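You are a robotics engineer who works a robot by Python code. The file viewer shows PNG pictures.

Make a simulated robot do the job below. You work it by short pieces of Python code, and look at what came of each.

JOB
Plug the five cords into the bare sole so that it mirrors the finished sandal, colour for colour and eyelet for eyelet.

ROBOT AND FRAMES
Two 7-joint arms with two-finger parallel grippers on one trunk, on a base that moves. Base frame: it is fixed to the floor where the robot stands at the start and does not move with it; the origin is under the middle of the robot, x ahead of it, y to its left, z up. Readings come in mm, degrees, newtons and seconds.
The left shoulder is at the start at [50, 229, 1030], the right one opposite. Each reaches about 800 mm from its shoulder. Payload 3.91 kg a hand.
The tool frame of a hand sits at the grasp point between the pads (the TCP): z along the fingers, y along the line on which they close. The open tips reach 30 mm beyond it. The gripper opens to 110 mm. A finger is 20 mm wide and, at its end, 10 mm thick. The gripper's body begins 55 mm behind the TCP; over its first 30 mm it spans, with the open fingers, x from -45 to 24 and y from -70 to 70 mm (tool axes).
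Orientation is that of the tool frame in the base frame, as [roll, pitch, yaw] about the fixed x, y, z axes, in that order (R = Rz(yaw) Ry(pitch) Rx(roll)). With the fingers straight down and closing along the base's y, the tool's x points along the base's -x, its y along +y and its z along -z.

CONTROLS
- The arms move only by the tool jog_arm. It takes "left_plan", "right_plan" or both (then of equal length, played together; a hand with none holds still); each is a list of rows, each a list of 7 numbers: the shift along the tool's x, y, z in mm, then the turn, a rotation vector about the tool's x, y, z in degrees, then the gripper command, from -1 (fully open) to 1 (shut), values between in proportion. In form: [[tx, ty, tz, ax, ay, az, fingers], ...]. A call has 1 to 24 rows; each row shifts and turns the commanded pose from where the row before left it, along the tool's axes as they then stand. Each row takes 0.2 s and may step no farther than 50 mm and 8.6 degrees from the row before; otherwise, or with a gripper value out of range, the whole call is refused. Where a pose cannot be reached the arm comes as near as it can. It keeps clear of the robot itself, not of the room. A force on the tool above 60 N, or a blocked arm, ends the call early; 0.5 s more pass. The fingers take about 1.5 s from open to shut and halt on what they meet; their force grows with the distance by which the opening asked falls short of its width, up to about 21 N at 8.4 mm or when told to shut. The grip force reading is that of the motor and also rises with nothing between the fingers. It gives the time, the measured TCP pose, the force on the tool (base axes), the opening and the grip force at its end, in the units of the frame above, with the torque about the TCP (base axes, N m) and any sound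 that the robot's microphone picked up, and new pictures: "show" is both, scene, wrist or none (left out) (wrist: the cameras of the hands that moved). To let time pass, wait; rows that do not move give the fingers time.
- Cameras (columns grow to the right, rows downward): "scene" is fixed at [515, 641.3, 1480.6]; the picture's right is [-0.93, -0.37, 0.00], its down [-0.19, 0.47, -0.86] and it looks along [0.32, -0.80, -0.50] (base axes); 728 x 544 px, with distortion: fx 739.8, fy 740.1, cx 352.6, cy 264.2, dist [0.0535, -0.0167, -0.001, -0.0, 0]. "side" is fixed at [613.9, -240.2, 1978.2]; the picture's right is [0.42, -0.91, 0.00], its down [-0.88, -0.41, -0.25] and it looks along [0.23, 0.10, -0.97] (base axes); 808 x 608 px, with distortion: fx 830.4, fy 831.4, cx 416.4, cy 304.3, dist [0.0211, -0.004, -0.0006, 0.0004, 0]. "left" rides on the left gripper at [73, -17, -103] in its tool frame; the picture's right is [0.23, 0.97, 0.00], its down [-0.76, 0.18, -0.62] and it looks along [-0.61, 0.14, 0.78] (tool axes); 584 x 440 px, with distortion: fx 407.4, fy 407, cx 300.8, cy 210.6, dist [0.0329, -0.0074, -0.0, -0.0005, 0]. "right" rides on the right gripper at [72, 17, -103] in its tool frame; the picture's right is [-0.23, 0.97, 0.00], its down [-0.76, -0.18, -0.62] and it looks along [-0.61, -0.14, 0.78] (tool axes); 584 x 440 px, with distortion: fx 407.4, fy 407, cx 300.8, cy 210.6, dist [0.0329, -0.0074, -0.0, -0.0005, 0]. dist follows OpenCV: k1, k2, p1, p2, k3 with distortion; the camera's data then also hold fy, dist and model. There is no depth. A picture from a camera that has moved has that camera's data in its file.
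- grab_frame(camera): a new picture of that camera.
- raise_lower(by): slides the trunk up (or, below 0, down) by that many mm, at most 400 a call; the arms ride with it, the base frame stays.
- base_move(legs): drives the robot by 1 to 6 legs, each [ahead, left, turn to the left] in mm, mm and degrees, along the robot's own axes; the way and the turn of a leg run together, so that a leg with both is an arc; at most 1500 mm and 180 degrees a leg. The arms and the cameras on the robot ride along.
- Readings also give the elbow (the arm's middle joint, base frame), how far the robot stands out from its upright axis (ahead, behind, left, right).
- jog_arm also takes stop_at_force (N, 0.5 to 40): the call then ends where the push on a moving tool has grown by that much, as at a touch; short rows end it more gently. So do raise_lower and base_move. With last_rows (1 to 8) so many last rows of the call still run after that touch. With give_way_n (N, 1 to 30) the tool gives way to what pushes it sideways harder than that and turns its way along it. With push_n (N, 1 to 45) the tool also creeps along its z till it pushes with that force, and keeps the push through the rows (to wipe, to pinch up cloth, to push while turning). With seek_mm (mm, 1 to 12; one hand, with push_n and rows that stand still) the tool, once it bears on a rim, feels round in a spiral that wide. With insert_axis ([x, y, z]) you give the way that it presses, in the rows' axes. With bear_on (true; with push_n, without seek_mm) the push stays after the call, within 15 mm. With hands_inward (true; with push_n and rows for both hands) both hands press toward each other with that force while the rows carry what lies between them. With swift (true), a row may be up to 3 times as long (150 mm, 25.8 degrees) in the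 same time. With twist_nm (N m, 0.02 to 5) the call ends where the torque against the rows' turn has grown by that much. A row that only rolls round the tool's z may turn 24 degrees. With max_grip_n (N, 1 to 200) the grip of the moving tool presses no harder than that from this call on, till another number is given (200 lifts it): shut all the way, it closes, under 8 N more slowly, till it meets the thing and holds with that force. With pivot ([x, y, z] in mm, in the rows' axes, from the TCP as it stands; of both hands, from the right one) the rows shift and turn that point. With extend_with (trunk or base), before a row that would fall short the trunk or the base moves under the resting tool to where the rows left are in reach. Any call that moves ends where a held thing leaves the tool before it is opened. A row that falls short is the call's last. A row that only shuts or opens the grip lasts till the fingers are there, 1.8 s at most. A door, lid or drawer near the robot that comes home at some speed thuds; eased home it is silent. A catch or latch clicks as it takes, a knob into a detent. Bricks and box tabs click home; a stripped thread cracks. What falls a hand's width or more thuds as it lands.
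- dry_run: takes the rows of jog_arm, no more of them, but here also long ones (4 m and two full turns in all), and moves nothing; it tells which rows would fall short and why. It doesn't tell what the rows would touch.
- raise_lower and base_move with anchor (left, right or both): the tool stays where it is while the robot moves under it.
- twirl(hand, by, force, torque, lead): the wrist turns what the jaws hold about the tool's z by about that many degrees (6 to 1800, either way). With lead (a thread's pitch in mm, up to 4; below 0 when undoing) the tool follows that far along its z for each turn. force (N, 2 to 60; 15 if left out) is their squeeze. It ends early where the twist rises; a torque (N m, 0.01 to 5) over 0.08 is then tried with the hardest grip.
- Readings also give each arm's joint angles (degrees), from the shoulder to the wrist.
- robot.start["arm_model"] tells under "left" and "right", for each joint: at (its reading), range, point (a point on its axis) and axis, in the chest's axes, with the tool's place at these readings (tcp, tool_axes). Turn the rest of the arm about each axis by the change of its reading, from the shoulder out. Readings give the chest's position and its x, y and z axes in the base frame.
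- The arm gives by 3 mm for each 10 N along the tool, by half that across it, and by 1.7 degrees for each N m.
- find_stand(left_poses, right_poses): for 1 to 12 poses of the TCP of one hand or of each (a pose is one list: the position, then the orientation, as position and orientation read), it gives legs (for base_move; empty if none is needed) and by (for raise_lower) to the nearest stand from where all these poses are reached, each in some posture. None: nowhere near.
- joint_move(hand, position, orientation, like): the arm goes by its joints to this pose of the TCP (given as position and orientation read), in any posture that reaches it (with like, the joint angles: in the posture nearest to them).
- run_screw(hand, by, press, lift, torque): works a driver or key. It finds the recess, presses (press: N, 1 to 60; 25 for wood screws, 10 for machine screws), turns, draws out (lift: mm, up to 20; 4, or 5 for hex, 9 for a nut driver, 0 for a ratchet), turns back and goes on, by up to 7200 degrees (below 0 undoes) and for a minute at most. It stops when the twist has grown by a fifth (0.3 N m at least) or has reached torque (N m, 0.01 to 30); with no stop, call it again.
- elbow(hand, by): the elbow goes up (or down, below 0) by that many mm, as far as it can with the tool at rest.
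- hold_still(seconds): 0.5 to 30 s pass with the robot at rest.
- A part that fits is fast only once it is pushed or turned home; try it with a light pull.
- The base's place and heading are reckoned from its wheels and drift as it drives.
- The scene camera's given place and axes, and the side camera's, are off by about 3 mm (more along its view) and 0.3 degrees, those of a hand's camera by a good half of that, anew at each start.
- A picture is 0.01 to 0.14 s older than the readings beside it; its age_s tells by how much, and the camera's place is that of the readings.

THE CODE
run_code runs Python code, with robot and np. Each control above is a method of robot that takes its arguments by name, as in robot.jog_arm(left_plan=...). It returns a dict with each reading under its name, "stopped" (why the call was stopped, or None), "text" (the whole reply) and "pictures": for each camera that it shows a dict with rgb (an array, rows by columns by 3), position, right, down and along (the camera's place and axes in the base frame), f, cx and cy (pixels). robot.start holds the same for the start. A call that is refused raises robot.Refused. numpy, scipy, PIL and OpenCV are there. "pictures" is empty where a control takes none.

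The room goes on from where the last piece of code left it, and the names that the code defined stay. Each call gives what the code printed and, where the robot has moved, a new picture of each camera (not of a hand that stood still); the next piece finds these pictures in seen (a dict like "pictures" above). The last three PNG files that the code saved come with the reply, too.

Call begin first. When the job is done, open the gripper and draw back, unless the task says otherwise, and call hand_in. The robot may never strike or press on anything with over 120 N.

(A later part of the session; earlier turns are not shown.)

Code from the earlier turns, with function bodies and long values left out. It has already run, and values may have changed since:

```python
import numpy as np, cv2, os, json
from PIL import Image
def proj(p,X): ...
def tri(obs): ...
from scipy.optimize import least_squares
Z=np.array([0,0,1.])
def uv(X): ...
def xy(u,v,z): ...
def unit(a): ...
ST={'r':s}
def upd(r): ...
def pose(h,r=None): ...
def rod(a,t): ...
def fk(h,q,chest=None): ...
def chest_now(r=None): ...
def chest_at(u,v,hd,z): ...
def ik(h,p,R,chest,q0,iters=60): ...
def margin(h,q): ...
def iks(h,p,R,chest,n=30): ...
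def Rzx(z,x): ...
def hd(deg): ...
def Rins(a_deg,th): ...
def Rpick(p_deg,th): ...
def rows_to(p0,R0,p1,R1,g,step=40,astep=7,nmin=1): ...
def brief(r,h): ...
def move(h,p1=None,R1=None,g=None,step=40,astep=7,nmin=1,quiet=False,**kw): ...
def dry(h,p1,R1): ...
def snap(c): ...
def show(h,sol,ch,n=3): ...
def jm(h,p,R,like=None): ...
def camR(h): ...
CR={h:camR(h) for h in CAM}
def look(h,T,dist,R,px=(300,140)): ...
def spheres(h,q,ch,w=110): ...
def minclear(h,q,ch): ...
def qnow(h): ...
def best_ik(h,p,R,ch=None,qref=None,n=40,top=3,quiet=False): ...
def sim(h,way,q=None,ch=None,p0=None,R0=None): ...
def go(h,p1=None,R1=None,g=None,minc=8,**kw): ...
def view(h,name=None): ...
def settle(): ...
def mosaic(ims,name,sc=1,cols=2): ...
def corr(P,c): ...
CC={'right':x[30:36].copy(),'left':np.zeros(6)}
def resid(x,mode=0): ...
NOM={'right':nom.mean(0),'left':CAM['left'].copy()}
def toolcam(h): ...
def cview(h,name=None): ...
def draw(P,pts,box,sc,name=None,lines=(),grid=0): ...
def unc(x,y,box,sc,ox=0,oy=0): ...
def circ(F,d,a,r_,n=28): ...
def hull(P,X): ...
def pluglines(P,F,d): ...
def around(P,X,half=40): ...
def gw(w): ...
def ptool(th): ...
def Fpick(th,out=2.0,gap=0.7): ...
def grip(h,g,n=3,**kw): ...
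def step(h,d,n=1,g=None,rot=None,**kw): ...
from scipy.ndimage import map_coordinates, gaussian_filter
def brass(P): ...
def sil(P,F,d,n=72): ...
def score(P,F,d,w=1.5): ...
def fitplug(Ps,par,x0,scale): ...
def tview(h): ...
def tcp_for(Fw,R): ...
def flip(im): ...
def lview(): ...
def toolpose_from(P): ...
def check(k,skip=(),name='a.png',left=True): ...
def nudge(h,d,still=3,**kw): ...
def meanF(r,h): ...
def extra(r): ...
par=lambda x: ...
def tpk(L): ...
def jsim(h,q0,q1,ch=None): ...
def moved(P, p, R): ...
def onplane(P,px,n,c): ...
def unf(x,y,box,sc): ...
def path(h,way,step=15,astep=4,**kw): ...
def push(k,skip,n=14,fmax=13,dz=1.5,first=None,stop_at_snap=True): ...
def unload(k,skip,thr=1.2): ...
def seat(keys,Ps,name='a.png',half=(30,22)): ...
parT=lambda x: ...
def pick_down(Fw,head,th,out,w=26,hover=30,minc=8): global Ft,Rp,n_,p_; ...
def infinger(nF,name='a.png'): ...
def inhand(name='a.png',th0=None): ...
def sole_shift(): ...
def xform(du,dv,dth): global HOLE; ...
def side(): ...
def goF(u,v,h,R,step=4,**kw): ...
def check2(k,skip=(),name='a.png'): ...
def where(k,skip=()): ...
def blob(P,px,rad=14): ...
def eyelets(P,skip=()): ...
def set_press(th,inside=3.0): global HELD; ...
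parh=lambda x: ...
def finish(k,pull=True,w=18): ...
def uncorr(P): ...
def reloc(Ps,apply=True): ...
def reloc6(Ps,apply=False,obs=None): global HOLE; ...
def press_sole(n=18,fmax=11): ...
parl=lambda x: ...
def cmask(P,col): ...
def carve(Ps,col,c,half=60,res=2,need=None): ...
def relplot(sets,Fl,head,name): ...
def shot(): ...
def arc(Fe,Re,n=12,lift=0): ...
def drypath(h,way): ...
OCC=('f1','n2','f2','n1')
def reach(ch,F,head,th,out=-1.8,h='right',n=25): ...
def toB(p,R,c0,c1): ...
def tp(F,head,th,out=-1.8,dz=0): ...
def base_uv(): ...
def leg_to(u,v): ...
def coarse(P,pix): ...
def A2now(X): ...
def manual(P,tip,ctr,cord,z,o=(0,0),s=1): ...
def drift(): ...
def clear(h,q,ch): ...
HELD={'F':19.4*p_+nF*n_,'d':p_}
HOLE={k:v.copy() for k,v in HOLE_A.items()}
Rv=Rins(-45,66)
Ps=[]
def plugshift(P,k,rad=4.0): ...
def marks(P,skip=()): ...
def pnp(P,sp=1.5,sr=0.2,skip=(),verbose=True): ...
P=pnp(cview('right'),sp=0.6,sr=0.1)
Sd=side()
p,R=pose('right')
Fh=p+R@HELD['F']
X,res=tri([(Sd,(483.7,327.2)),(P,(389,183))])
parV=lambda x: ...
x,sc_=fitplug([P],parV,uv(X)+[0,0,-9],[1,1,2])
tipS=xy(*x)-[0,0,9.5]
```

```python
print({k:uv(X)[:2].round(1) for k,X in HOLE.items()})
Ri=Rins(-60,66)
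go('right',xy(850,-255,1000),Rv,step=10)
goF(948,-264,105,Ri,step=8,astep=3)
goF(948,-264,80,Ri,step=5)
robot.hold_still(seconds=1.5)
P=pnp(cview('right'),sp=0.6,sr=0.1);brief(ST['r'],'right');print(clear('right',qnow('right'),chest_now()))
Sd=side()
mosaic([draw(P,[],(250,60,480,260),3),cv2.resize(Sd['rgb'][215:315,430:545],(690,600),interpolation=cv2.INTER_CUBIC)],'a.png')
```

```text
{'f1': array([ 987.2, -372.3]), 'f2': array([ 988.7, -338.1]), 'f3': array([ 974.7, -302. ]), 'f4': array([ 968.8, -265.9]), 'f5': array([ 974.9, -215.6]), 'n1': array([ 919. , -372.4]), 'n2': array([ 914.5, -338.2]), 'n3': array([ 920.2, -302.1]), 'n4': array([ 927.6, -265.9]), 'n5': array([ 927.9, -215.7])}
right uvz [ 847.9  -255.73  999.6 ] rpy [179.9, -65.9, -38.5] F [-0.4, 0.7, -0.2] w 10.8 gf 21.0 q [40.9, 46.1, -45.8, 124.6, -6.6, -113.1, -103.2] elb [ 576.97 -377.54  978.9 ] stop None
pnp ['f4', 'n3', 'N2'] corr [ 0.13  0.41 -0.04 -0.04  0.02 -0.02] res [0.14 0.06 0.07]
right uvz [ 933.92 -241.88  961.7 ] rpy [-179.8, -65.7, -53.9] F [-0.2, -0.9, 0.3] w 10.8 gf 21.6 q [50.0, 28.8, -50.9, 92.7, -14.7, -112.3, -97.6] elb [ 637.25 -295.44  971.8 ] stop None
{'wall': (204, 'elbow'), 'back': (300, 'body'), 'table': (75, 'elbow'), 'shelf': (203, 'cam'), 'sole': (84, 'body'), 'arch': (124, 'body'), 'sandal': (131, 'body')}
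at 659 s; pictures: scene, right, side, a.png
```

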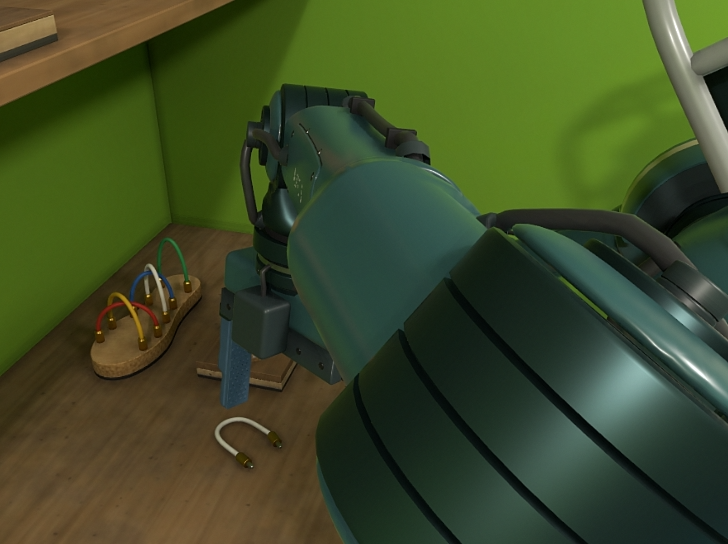

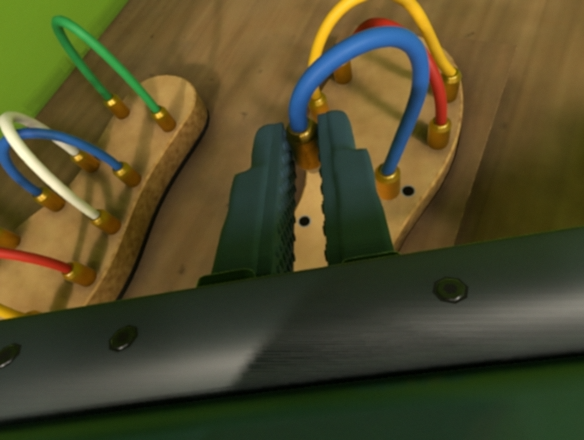

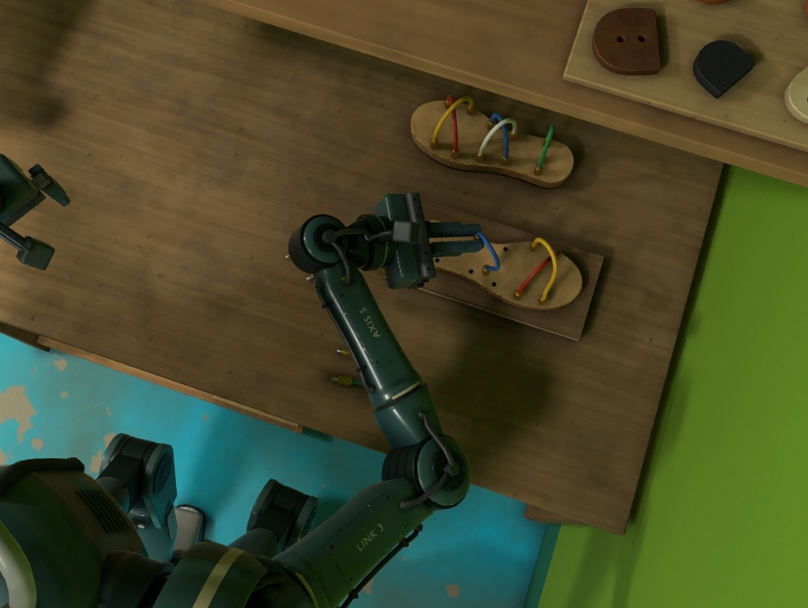

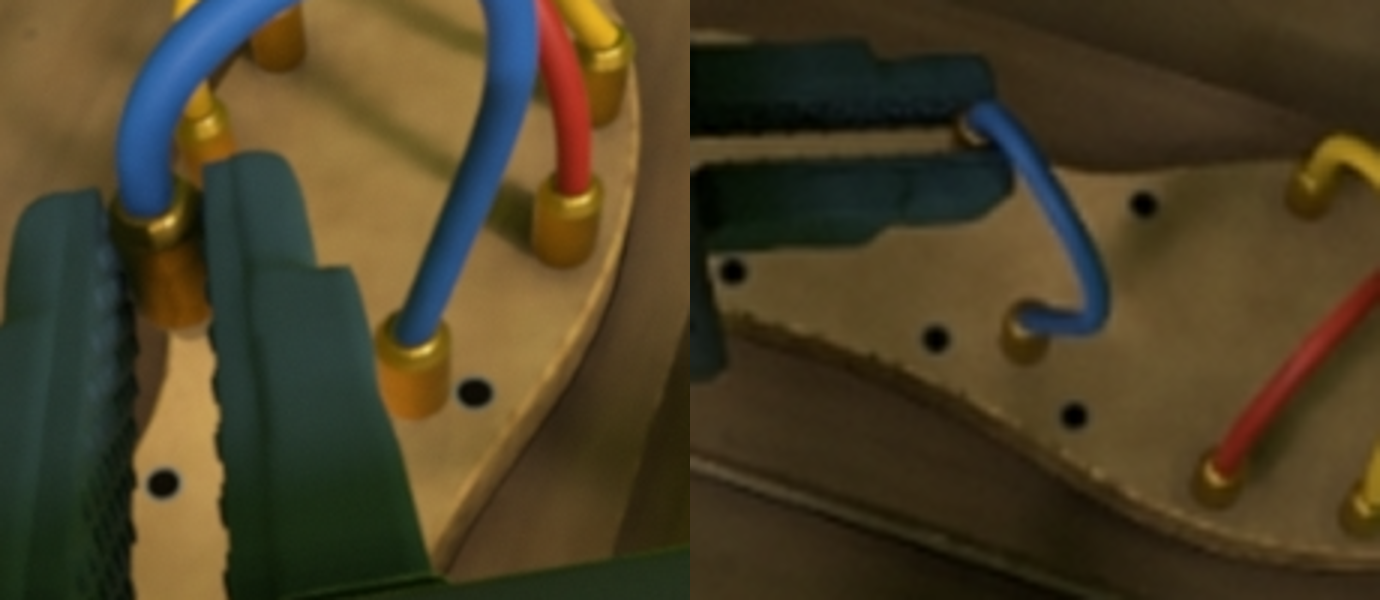

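```python
r=upd(robot.elbow(hand='right',by=70));brief(r,'right')
ims=[]
f3=uv(HOLE['f3'])
for (u,v,h) in [(946,-264,66),(947,-265,58),(954,-274,48),(962,-285,38),(f3[0]-4,f3[1]+5,28)]:
    goF(u,v,h,Ri,step=3);robot.hold_still(seconds=0.5)
    P=cview('right');ims.append(draw(P,[],(250,40,500,260),1.8))
Sd=side();ims.append(cv2.resize(Sd['rgb'][215:315,430:544],(450,396),interpolation=cv2.INTER_CUBIC))
mosaic(ims,'a.png',cols=3);brief(ST['r'],'right')
```

```text
right uvz [ 933.14 -242.59  962.8 ] rpy [-179.8, -66.2, -54.0] F [-0.4, -0.6, -1.3] w 10.8 gf 21.2 q [66.3, 35.8, -75.1, 92.6, 6.5, -113.5, -80.4] elb [ 660.6  -325.47 1039.4 ] stop None
right uvz [ 955.06 -273.67  910.6 ] rpy [179.2, -65.9, -52.9] F [-0.1, -0.6, -0.4] w 10.8 gf 21.1 q [62.5, 36.0, -75.9, 83.3, 4.7, -103.0, -78.4] elb [ 651.12 -323.89 1023.7 ] stop None
at 670 s; pictures: scene, right, side, a.png
```

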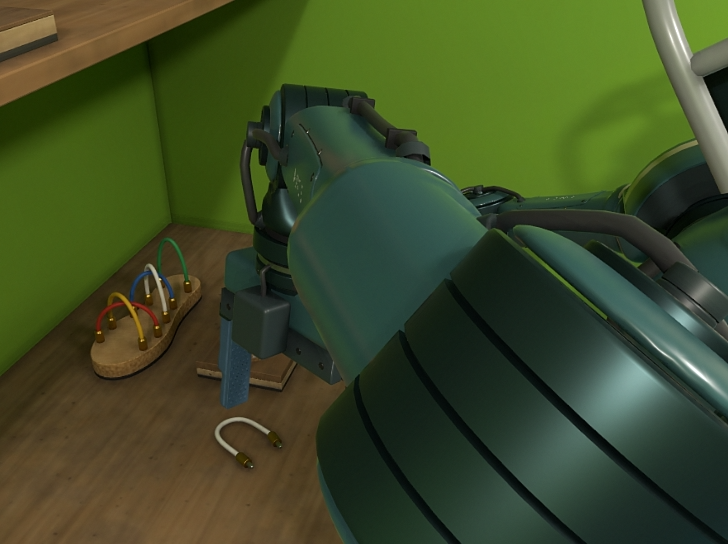

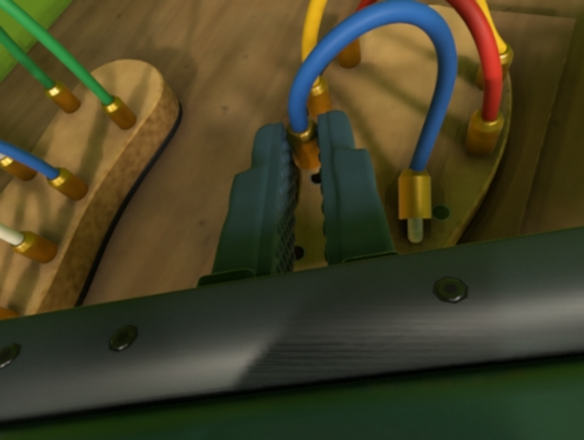

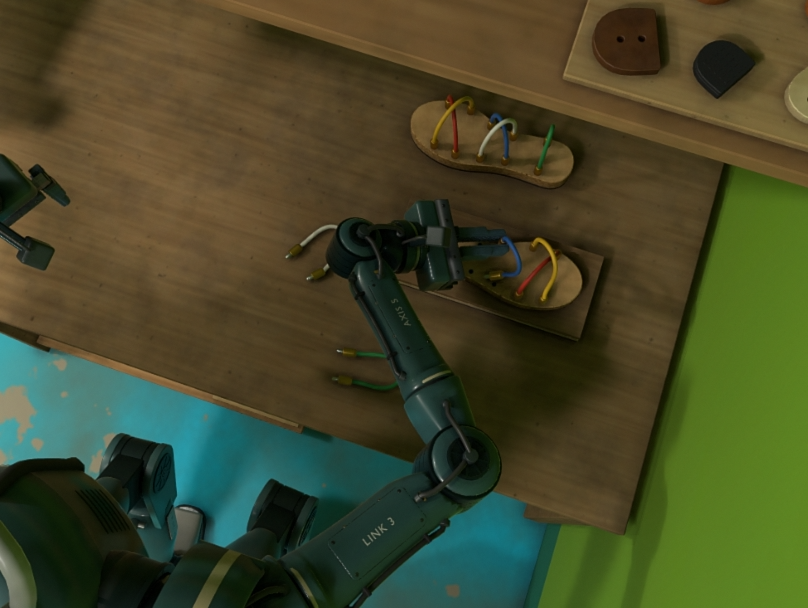

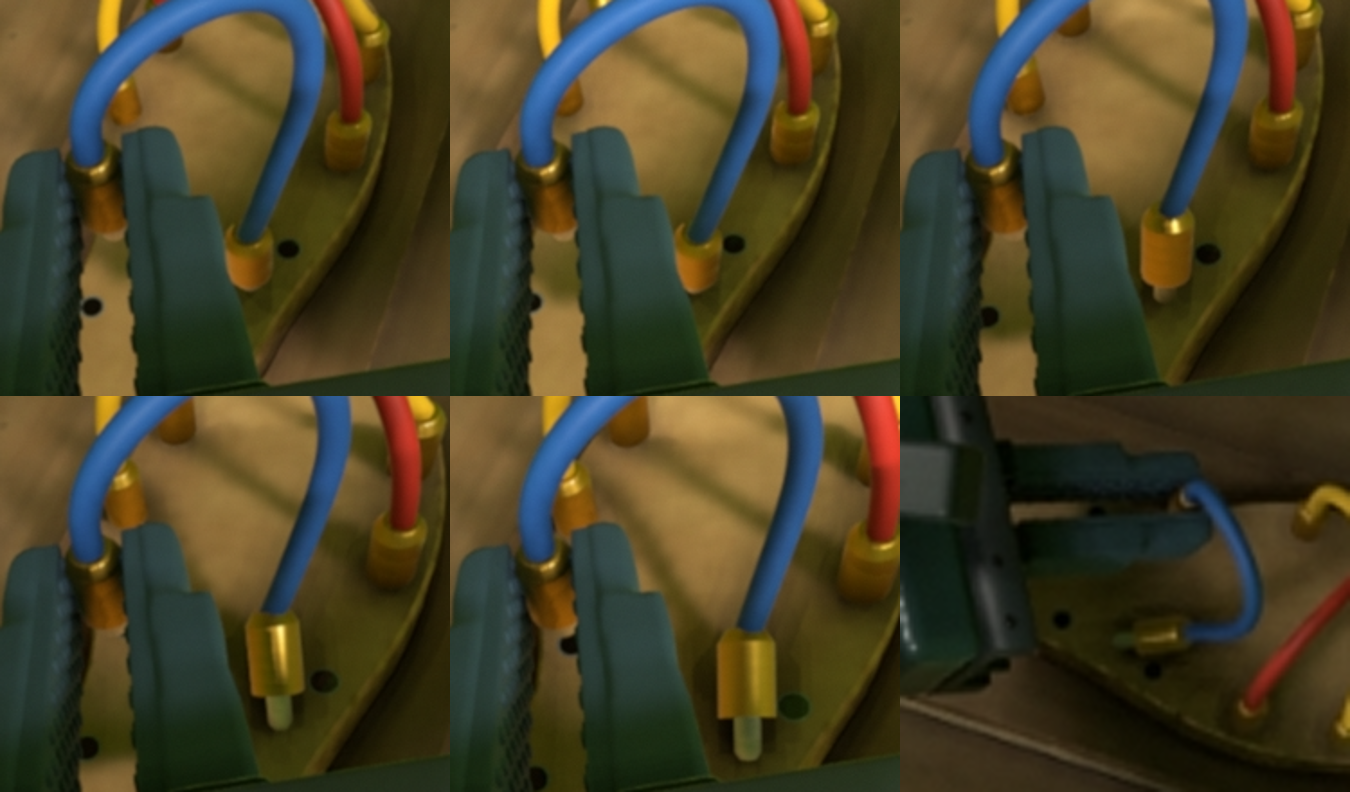

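```python
goF(f3[0],f3[1],20,Ri,step=3);robot.hold_still(seconds=0.5)
e,P=check2('f3',OCC)
```

```text
pnp ['n3'] corr [-0.48  0.14  0.14 -0.01 -0.03  0.  ] res [0.04]
Traceback (most recent call last):
  File "code124", line 2, in <module>
    e,P=check2('f3',OCC)
        ~~~~~~^^^^^^^^^^
  File "code57", line 4, in check2
    P=pnp(cview('right'),sp=0.6,sr=0.1,skip=tuple(skip)+(k,));p,R=toolpose_from(P)
                                                                  ~~~~~~~~~~~~~^^^
  File "code27", line 3, in toolpose_from
    T=toolcam(P['hand']);Rc=np.stack([P['right'],P['down'],P['along']],1);Rt=np.stack([T['right'],T['down'],T['along']],1)
  File "code16", line 4, in toolcam
    P=dict(s['pictures'][h]);P['position']=NOM[h].copy();P['right'],P['down'],P['along']=CR[h].T;P.pop('rgb');return corr(P,CC[h])
           ~^^^^^^^^^^^^
TypeError: tuple indices must be integers or slices, not str
at 672 s; pictures: scene, right, side
```

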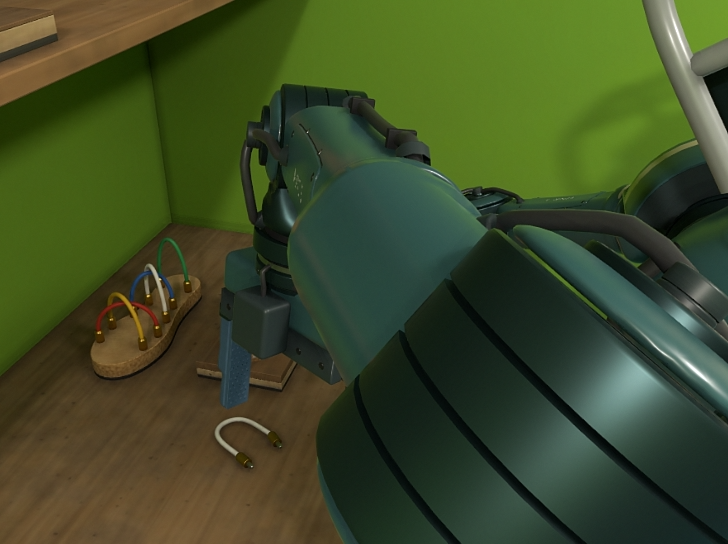

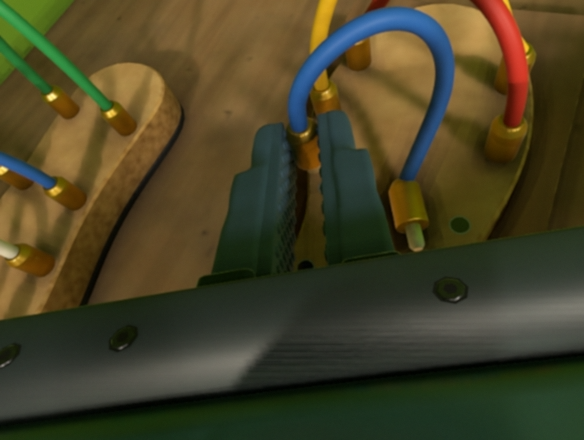

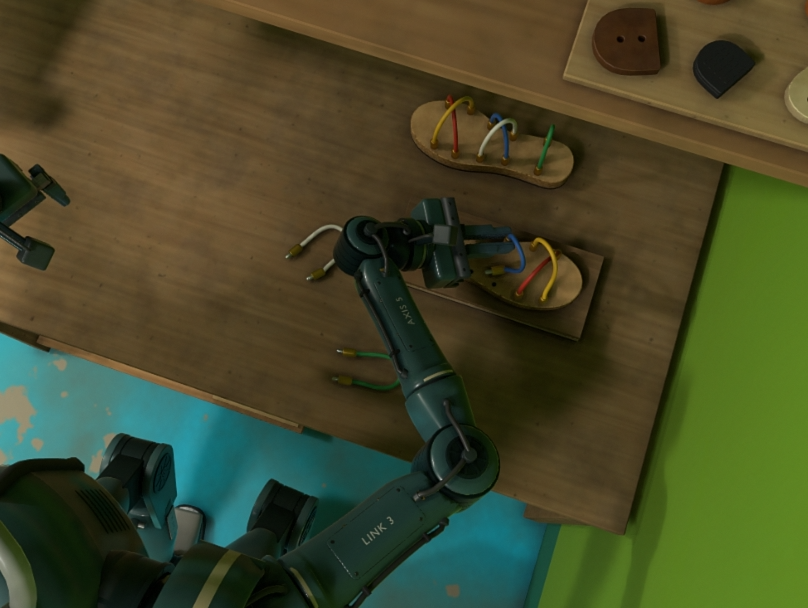

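```python
import dis,types
def toolcam(h):
    P=dict(robot.start['pictures'][h]);P['position']=NOM[h].copy();P['right'],P['down'],P['along']=CR[h].T;P.pop('rgb');return corr(P,CC[h])
def gl(code):
    out={i.argval for i in dis.get_instructions(code) if i.opname=='LOAD_GLOBAL'}
    for c_ in code.co_consts:
        if isinstance(c_,types.CodeType): out|=gl(c_)
    return out
for nm,fn in list(globals().items()):
    if isinstance(fn,types.FunctionType) and fn.__code__.co_filename.startswith('code'):
        g_=[n for n in gl(fn.__code__) if n in globals() and not callable(globals()[n]) and not isinstance(globals()[n],types.ModuleType) and len(n)<=2 and n not in('U','V','Z','ZS','ZF','ZT','GR','ST','CC','CR','PL','np','K')]
        if g_: print(nm,g_)
e,P=check2('f3',OCC)
print({k:plugshift(P,k,5) for k in OCC})
```

```text
camR ['s']
resid ['SC']
tpk ['o', 'RV']
parh ['k']
pick_down ['Ft', 'n_', 'Rp']
infinger ['Ft', 'p_', 'n_']
sole_shift ['S0']
shot ['Ft', 'p_', 'a', 'Fl', 'n_']
pnp ['n3'] corr [-0.49  0.15  0.15 -0.01 -0.03  0.01] res [0.04]
tip-hole uvz [ 3.32  0.17 12.31] axis [ 0.  0. -1.]
{'f1': (array([ 0. , -0.5]), np.float64(34.29030437479783), np.float64(0.6)), 'n2': (array([-0.5, -1. ]), np.float64(30.679899401239275), np.float64(1.0)), 'f2': (array([-0.25,  1.  ]), np.float64(29.914500254516707), np.float64(0.5806451612903226)), 'n1': (array([ 0.75, -1.  ]), np.float64(19.335702277848), np.float64(0.532258064516129))}
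at 672 s; pictures: a.png
```

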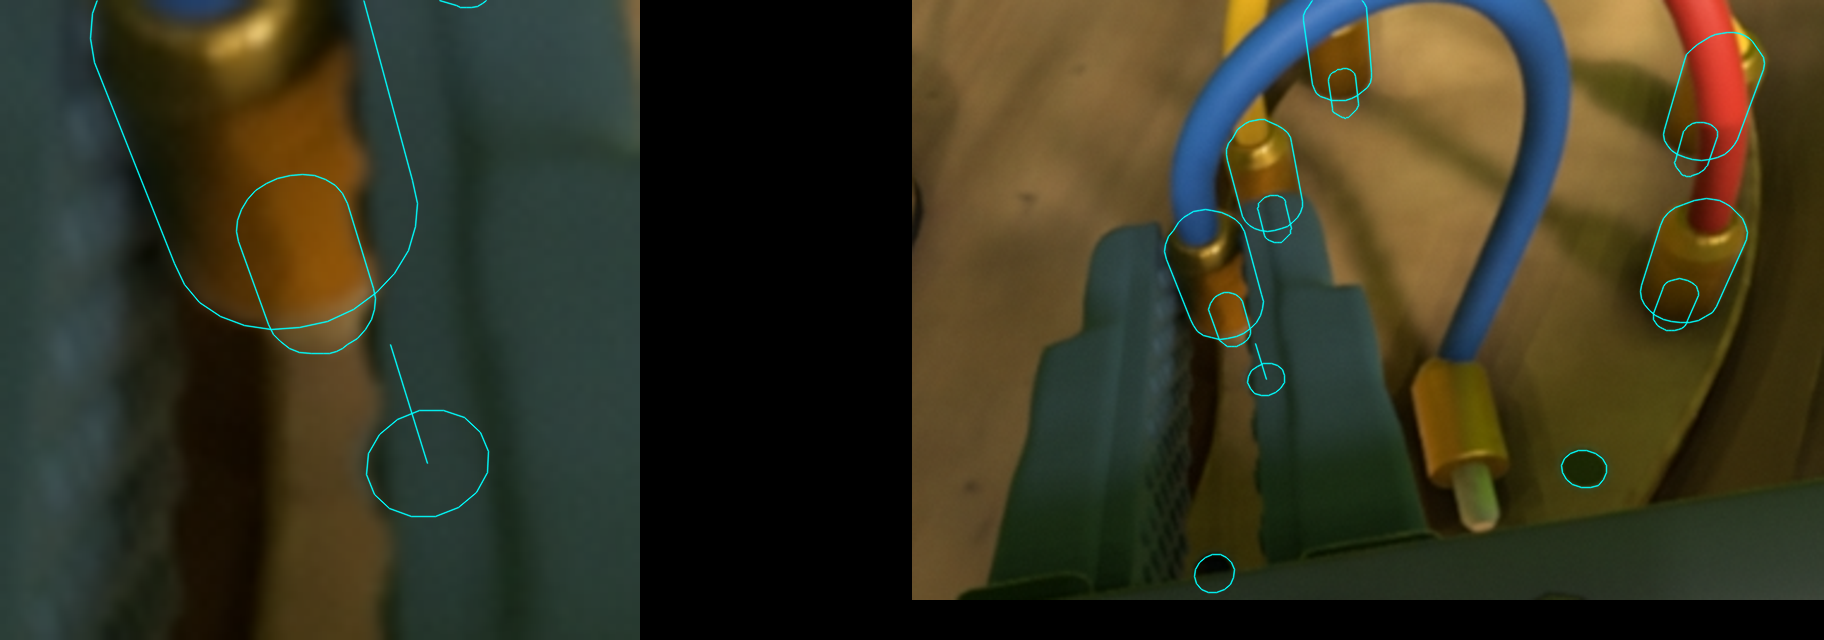

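```python
def marks(P,skip=()):
    ob=[(k,X,q,0.3) for k,X,q in eyelets(P,tuple(skip)+OCC)]
    for k in OCC:
        s_=plugshift(P,k,5.0)
        if s_ is not None and ((s_[1]>48 and s_[2]>0.92) or (s_[1]>26 and s_[2]>0.96)) and np.abs(s_[0]).max()<4.9:
            c=HOLE[k]+[0,0,9];up=proj(P,c+[0,0,5])-proj(P,c);up/=np.linalg.norm(up)
            ob.append((k.upper(),c,proj(P,c)+s_[0]-0.6*up,0.6))
    return ob
r=nudge('right',-e+[0,0,7])
e,P=check2('f3',OCC)
```

```text
pnp ['n3', 'N2'] corr [-0.24 -0.41  0.2   0.03 -0.02  0.01] res [0.13 0.4 ]
tip-hole uvz [-0.31 -0.38  7.33] axis [ 0.  0. -1.]
at 674 s; pictures: scene, right, side, a.png
```

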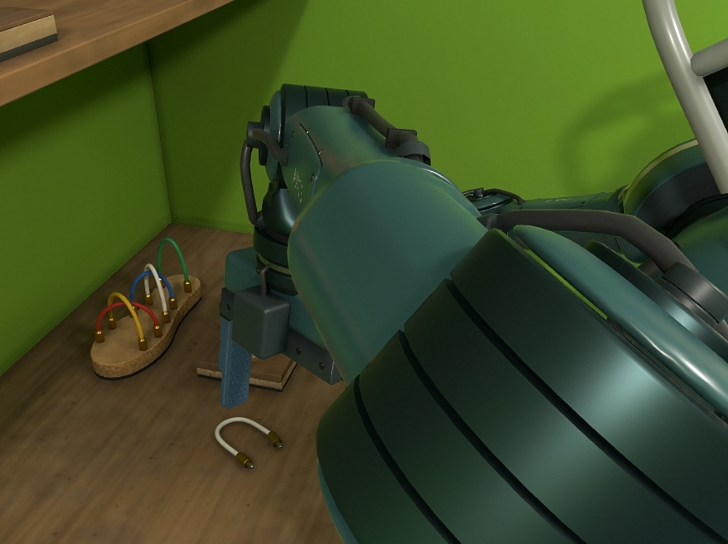

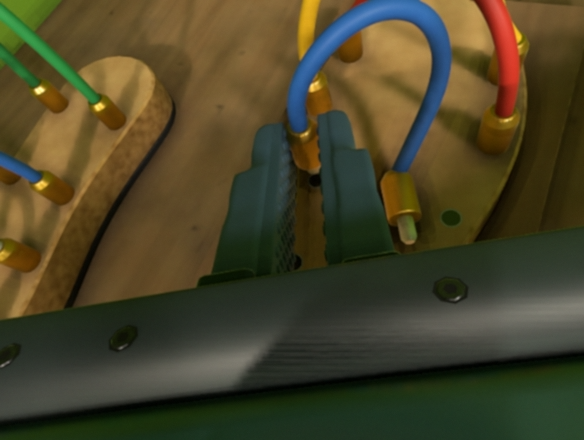

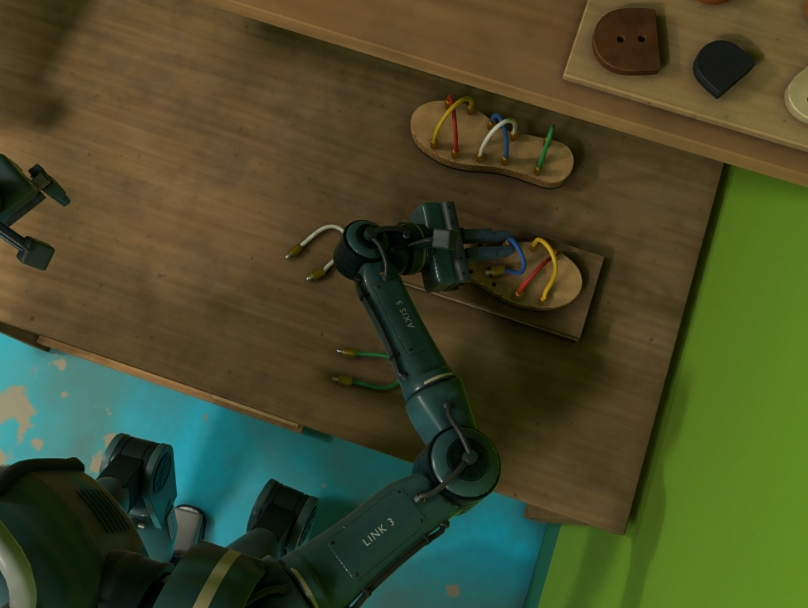

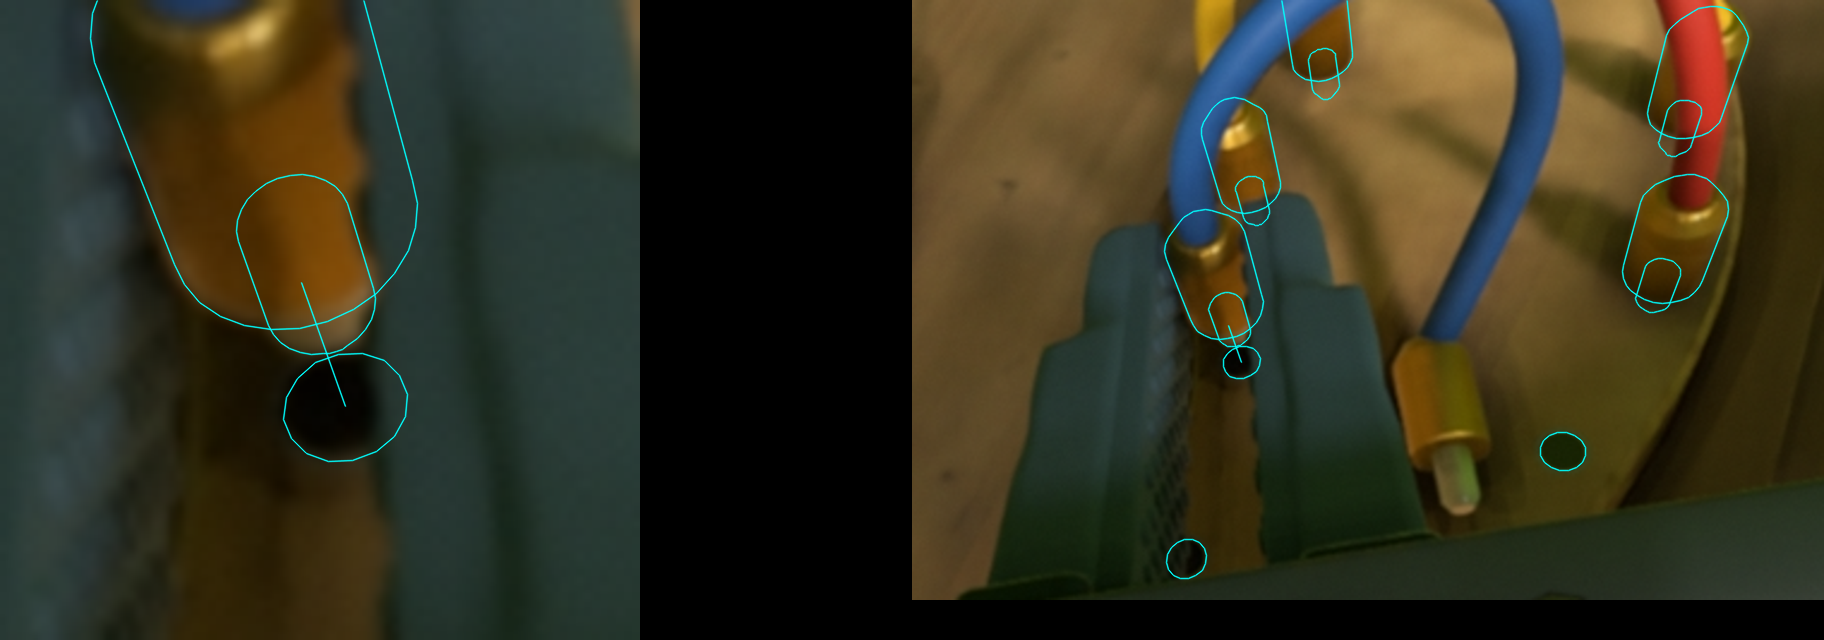

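```python
got=push('f3',OCC,n=14,fmax=9,first=xy(0.3,0.3,-5))
e,P=check2('f3',OCC)
```

```text
0 F-hole [-0.07  0.65 11.09] force [ 0.4  -0.07 -0.15] 10.8 21.6 [] 
1 F-hole [-0.19  0.23  9.68] force [-0.12 -0.09 -0.03] 10.8 21.1 [] 
2 F-hole [-0.11  0.19  8.32] force [-1.81 -0.96  2.15] 10.8 20.4 [] 
3 F-hole [-0.16 -0.05  7.51] force [-0.68 -0.95  3.47] 10.8 21.1 [] 
4 F-hole [-0.17  0.21  7.12] force [-0.78 -1.14  4.96] 10.8 20.8 [] 
5 F-hole [-0.17 -0.11  5.86] force [-0.39 -0.58  6.21] 10.8 20.8 [] 
6 F-hole [-0.21 -0.12  4.89] force [ 0.3  -2.23  8.31] 10.8 20.7 [] 
7 F-hole [-0.24  0.06  4.85] force [-0.73 -0.93 10.19] 10.8 21.0 [] 
pnp ['n3', 'N2'] corr [-0.78 -0.12  0.42  0.01 -0.04  0.01] res [0.13 0.44]
tip-hole uvz [-0.1  -0.05 -4.73] axis [ 0.01 -0.01 -1.  ]
at 681 s; pictures: scene, right, side, a.png
```

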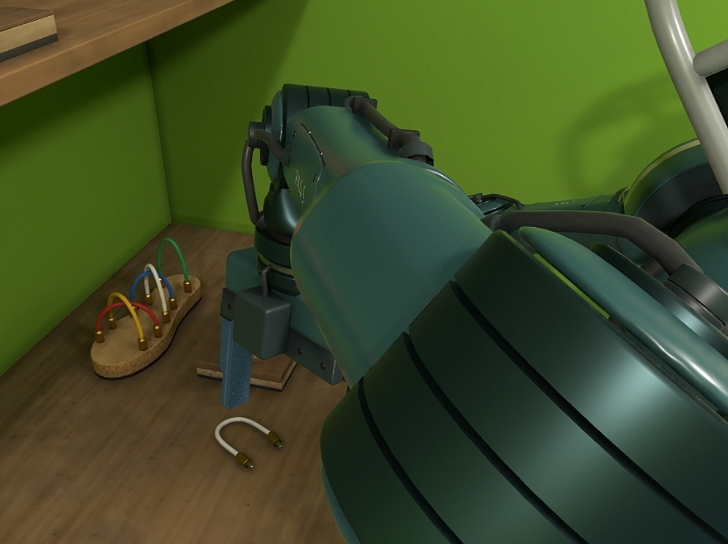

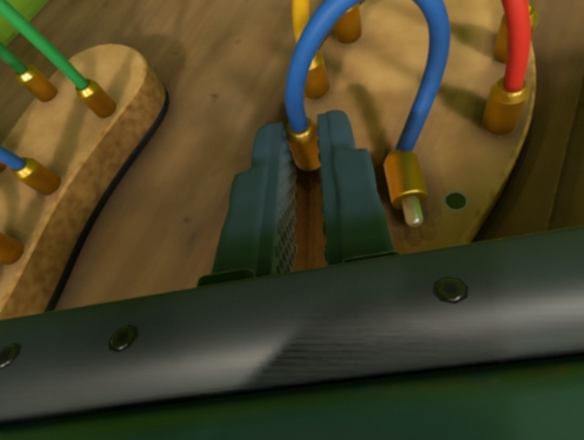

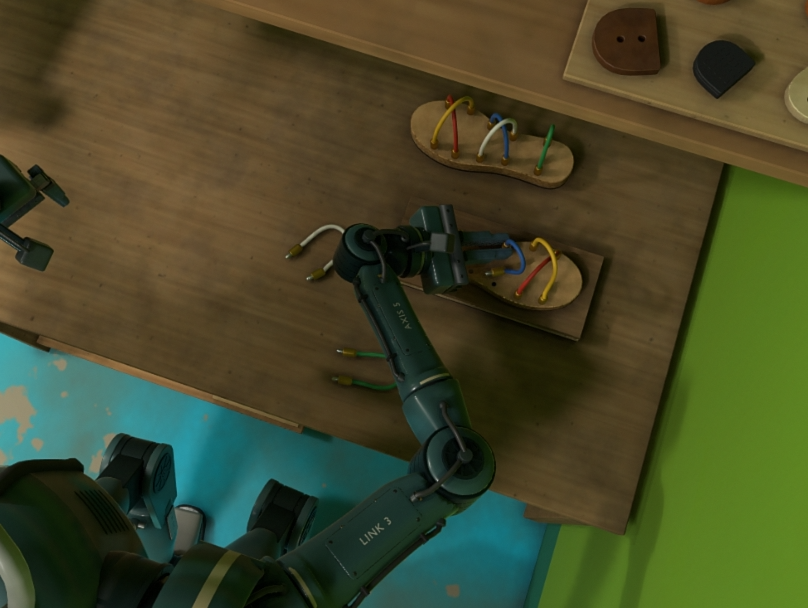

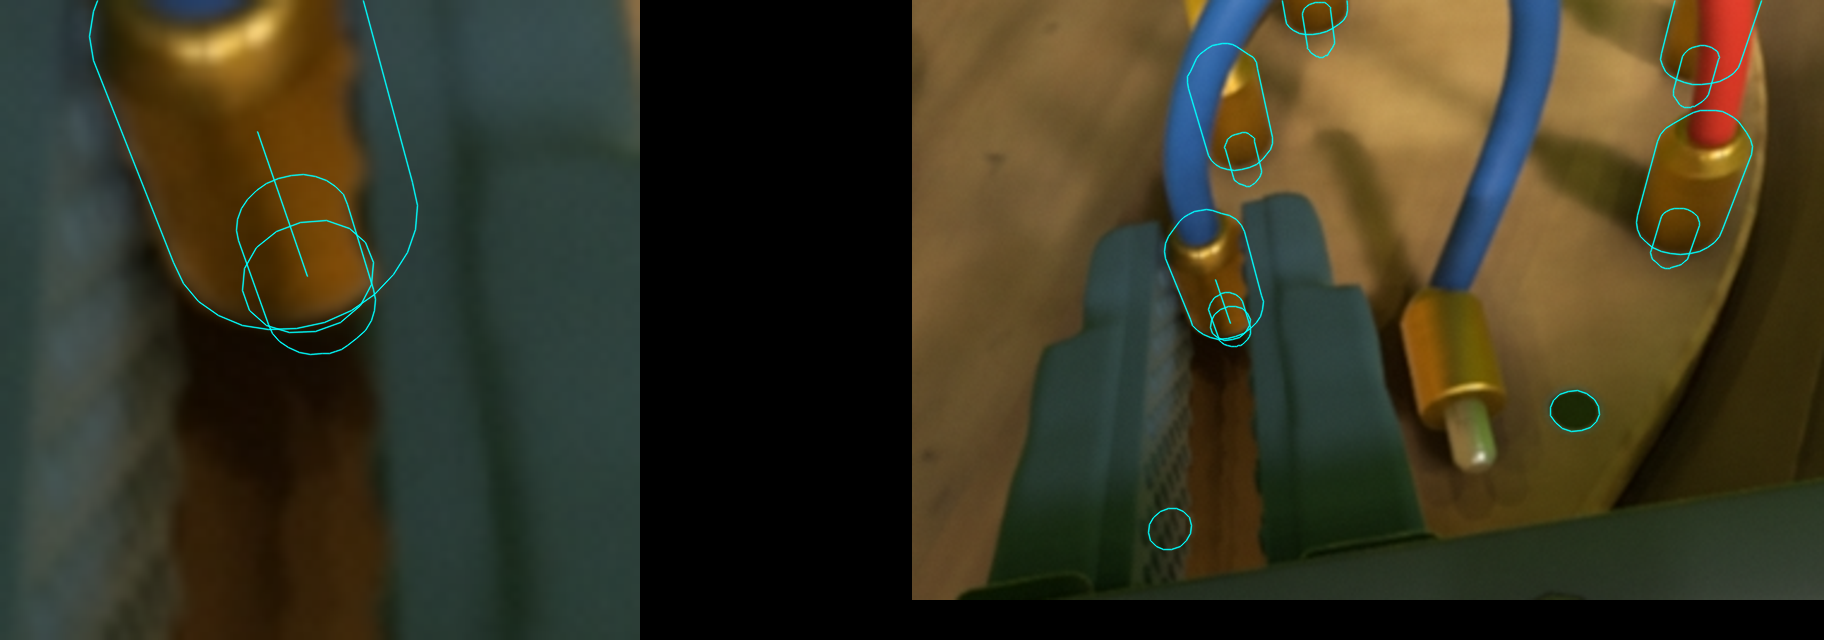

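```python
def regrip_far(k,a,h=26.0,th=73,inside=5.0):
    unload(k,OCC,1.5)
    grip('right',gw(17.5),3)
    nudge('right',[0,0,10]);nudge('right',[0,0,8])
    set_press(th,inside);Rq=Rins(a,th);c_=uv(HOLE[k])
    goF(c_[0],c_[1],h+1,Rq,step=3,astep=2)
    for i in range(2):
        e,P=where(k,OCC);print(uv(e),P['marks'])
        if np.linalg.norm(e-[0,0,h])<1.0: break
        r=nudge('right',-e+[0,0,h])
    e,P=where(k,OCC);print(uv(e),P['marks'],uv(ST['r']['right_force']))
    mosaic([draw(P,[],around(P,HOLE[k]+[0,0,18],60),5,lines=pluglines(P,HOLE[k]+[0,0,4.5],-Z))],'a.png',cols=1)
regrip_far('f3',-60)
```

```text
up [-0.2   0.02  4.56] [-0.25 -1.17  6.25] []
up [-0.2   0.02  4.54] [-0.02 -0.95  4.37] []
up [-0.15 -0.12  4.43] [-0.   -0.93  0.87] []
right uvz [ 960.92 -279.68  888.4 ] rpy [-179.6, -66.1, -54.0] F [-0.2, -0.1, 0.9] w 17.6 gf 0.0 q [60.6, 35.3, -76.4, 80.0, 3.4, -99.7, -76.5] elb [ 648.64 -324.41 1016.9 ] stop None
[ 1.38  1.6  26.71] ['N2']
[-0.5  -0.18 25.72] ['N2']
[-0.5  -0.18 25.72] ['N2'] [ 0.91 -0.   -0.1 ]
at 689 s; pictures: scene, right, side, a.png
```

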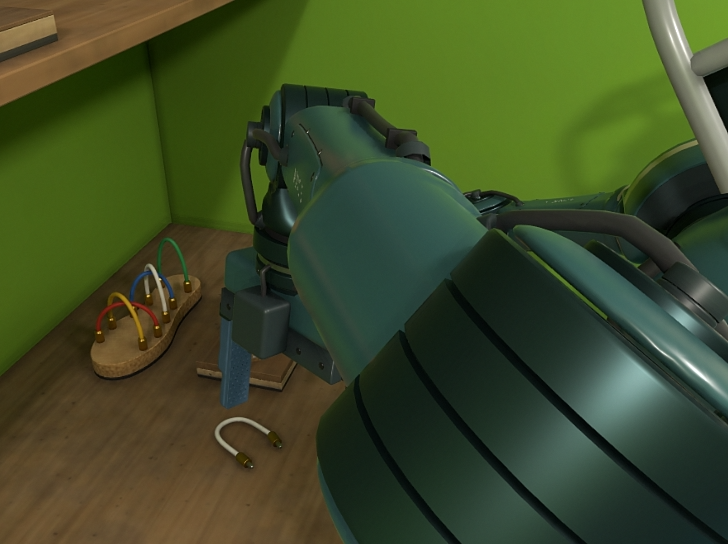

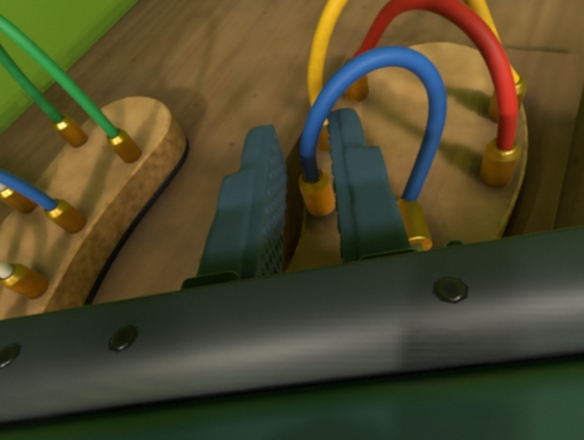

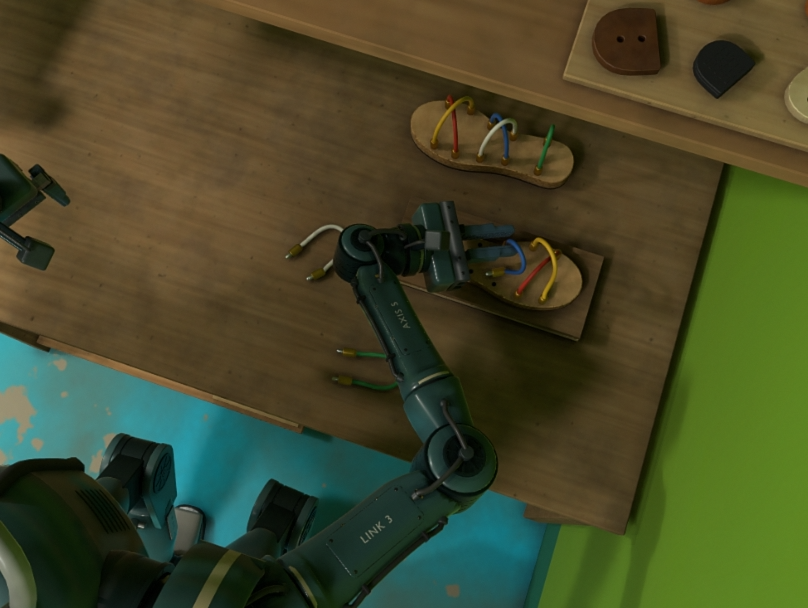

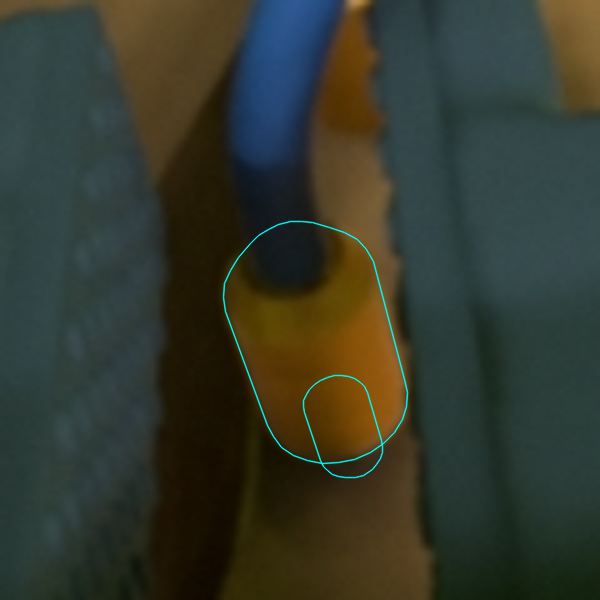

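```python
r=grip('right',gw(2.5),4)
got=push('f3',OCC,n=16,fmax=18)
print(got)
if got:
    finish('f3',pull=False);OCC=OCC+('f3',)
```

```text
right uvz [ 963.61 -283.41  905.7 ] rpy [179.9, -72.6, -53.5] F [0.2, -0.3, 0.4] w 5.2 gf 7.6 q [61.8, 35.3, -78.8, 80.1, -1.6, -101.6, -76.4] elb [ 651.56 -323.54 1020.  ] stop None
0 F-hole [-0.36 -0.46 25.05] force [-0.07  0.05  1.36] 5.2 8.5 [] 
1 F-hole [-0.32  0.11 25.05] force [-0.07 -0.43  3.33] 5.2 7.1 [] 
2 F-hole [-0.29  0.07 24.73] force [0.46 0.09 5.36] 5.2 8.1 [] 
3 F-hole [-0.19 -0.08 24.48] force [-0.03 -0.36  7.01] 5.2 7.9 [] 
4 F-hole [-0.13  0.48 24.1 ] force [ 0.32 -0.33 10.22] 5.2 7.1 [] 
5 F-hole [ 0.12  0.84 24.25] force [ 0.36 -0.74 11.58] 5.2 7.1 [] 
6 F-hole [ 0.43  0.   23.11] force [ 0.2  -0.76 12.64] 5.2 7.6 [] 
7 F-hole [ 0.53 -0.28 19.67] force [ 0.22 -0.23 10.41] 5.2 7.2 ['heard: snap'] 
True
0 F-hole [-0.29 -0.68 18.67] force [ 0.79 -0.25 11.47] 5.2 7.7 [] 
9.4  6.0  3.0  0.5  
right uvz [ 962.85 -283.92  901.8 ] rpy [179.7, -72.6, -53.3] F [-0.3, -0.1, -0.4] w 17.9 gf 0.2 q [62.3, 35.1, -80.3, 79.7, -0.7, -101.5, -75.2] elb [ 652.37 -322.62 1023.1 ] stop None
at 703 s; pictures: scene, right, side
```

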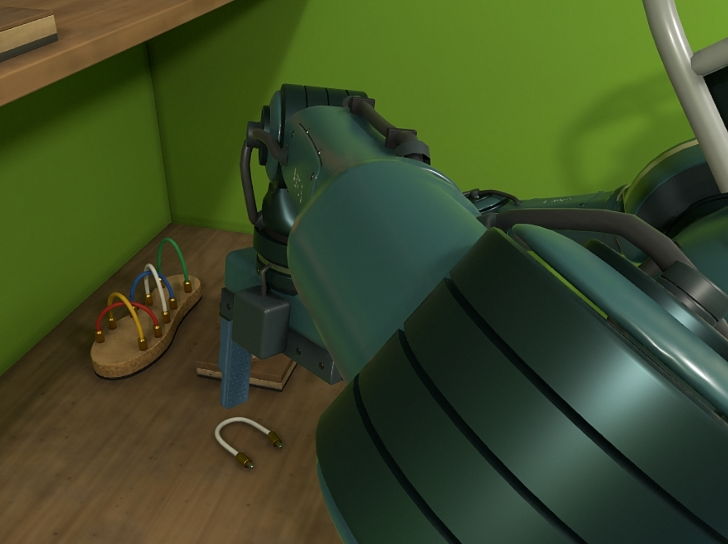

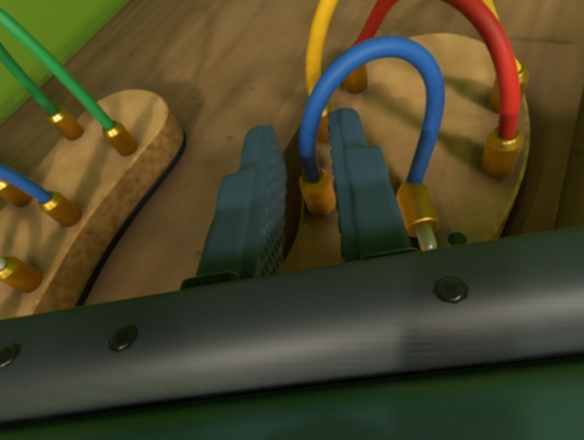

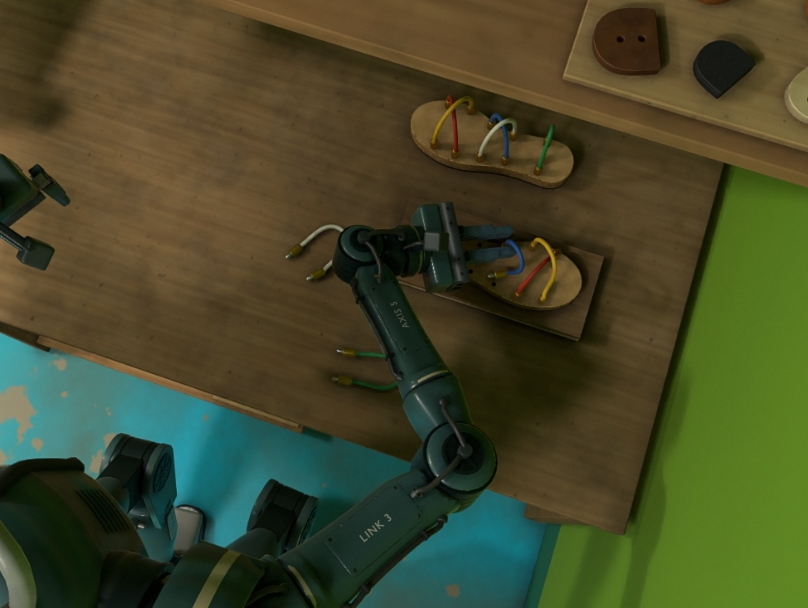

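```python
p,R=pose('right')
go('right',p-hd(-60)*30+[0,0,8],R,step=6)
go('right',xy(935,-235,935),Rins(-60,66),step=8,g=gw(70));grip('right',gw(70),3)
Pa=pnp(cview('right'),sp=0.6,sr=0.1)
go('right',xy(885,-275,940),Rins(-25,66),step=10)
robot.hold_still(seconds=0.5)
Pb=pnp(cview('right'),sp=0.6,sr=0.1)
mosaic([draw(P,[],around(P,xy(940,-300,880),80),4,lines=pluglines(P,HOLE['f3'],-Z)) for P in (Pa,Pb)],'a.png')
```

```text
right uvz [ 948.37 -258.22  909.5 ] rpy [179.7, -72.6, -53.3] F [-1.4, -0.6, -0.1] w 17.9 gf 0.1 q [62.2, 33.9, -80.2, 83.7, -1.0, -106.7, -75.3] elb [ 659.36 -316.07 1021.8 ] stop None
right uvz [ 933.72 -233.9   936.  ] rpy [-179.6, -66.3, -53.7] F [0.4, -0.2, 0.0] w 70.2 gf 0.0 q [63.7, 34.3, -76.0, 90.4, 4.8, -111.8, -78.2] elb [ 657.66 -316.89 1028.9 ] stop None
right uvz [ 933.73 -233.8   935.9 ] rpy [-179.6, -66.3, -53.7] F [-0.1, 0.1, 0.3] w 70.2 gf 0.1 q [63.7, 34.2, -76.0, 90.4, 4.7, -111.8, -78.1] elb [ 657.66 -316.89 1028.9 ] stop None
pnp ['f4', 'n4'] corr [-1.05 -1.7   0.3   0.07 -0.05 -0.  ] res [0.14 0.23]
right uvz [ 884.66 -275.82  940.8 ] rpy [-179.6, -65.9, -18.9] F [-0.1, 0.4, -0.5] w 70.2 gf 0.1 q [58.9, 65.5, -78.6, 120.2, 3.4, -78.2, -85.9] elb [ 544.39 -436.43 1068.  ] stop None
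pnp ['f4', 'n3', 'n4', 'F1', 'F2', 'N1', 'F3'] corr [-0.3  -0.08  0.44  0.02 -0.03  0.04] res [0.14 0.13 0.15 0.4  0.11 1.34 0.41]
at 710 s; pictures: scene, right, side, a.png
```

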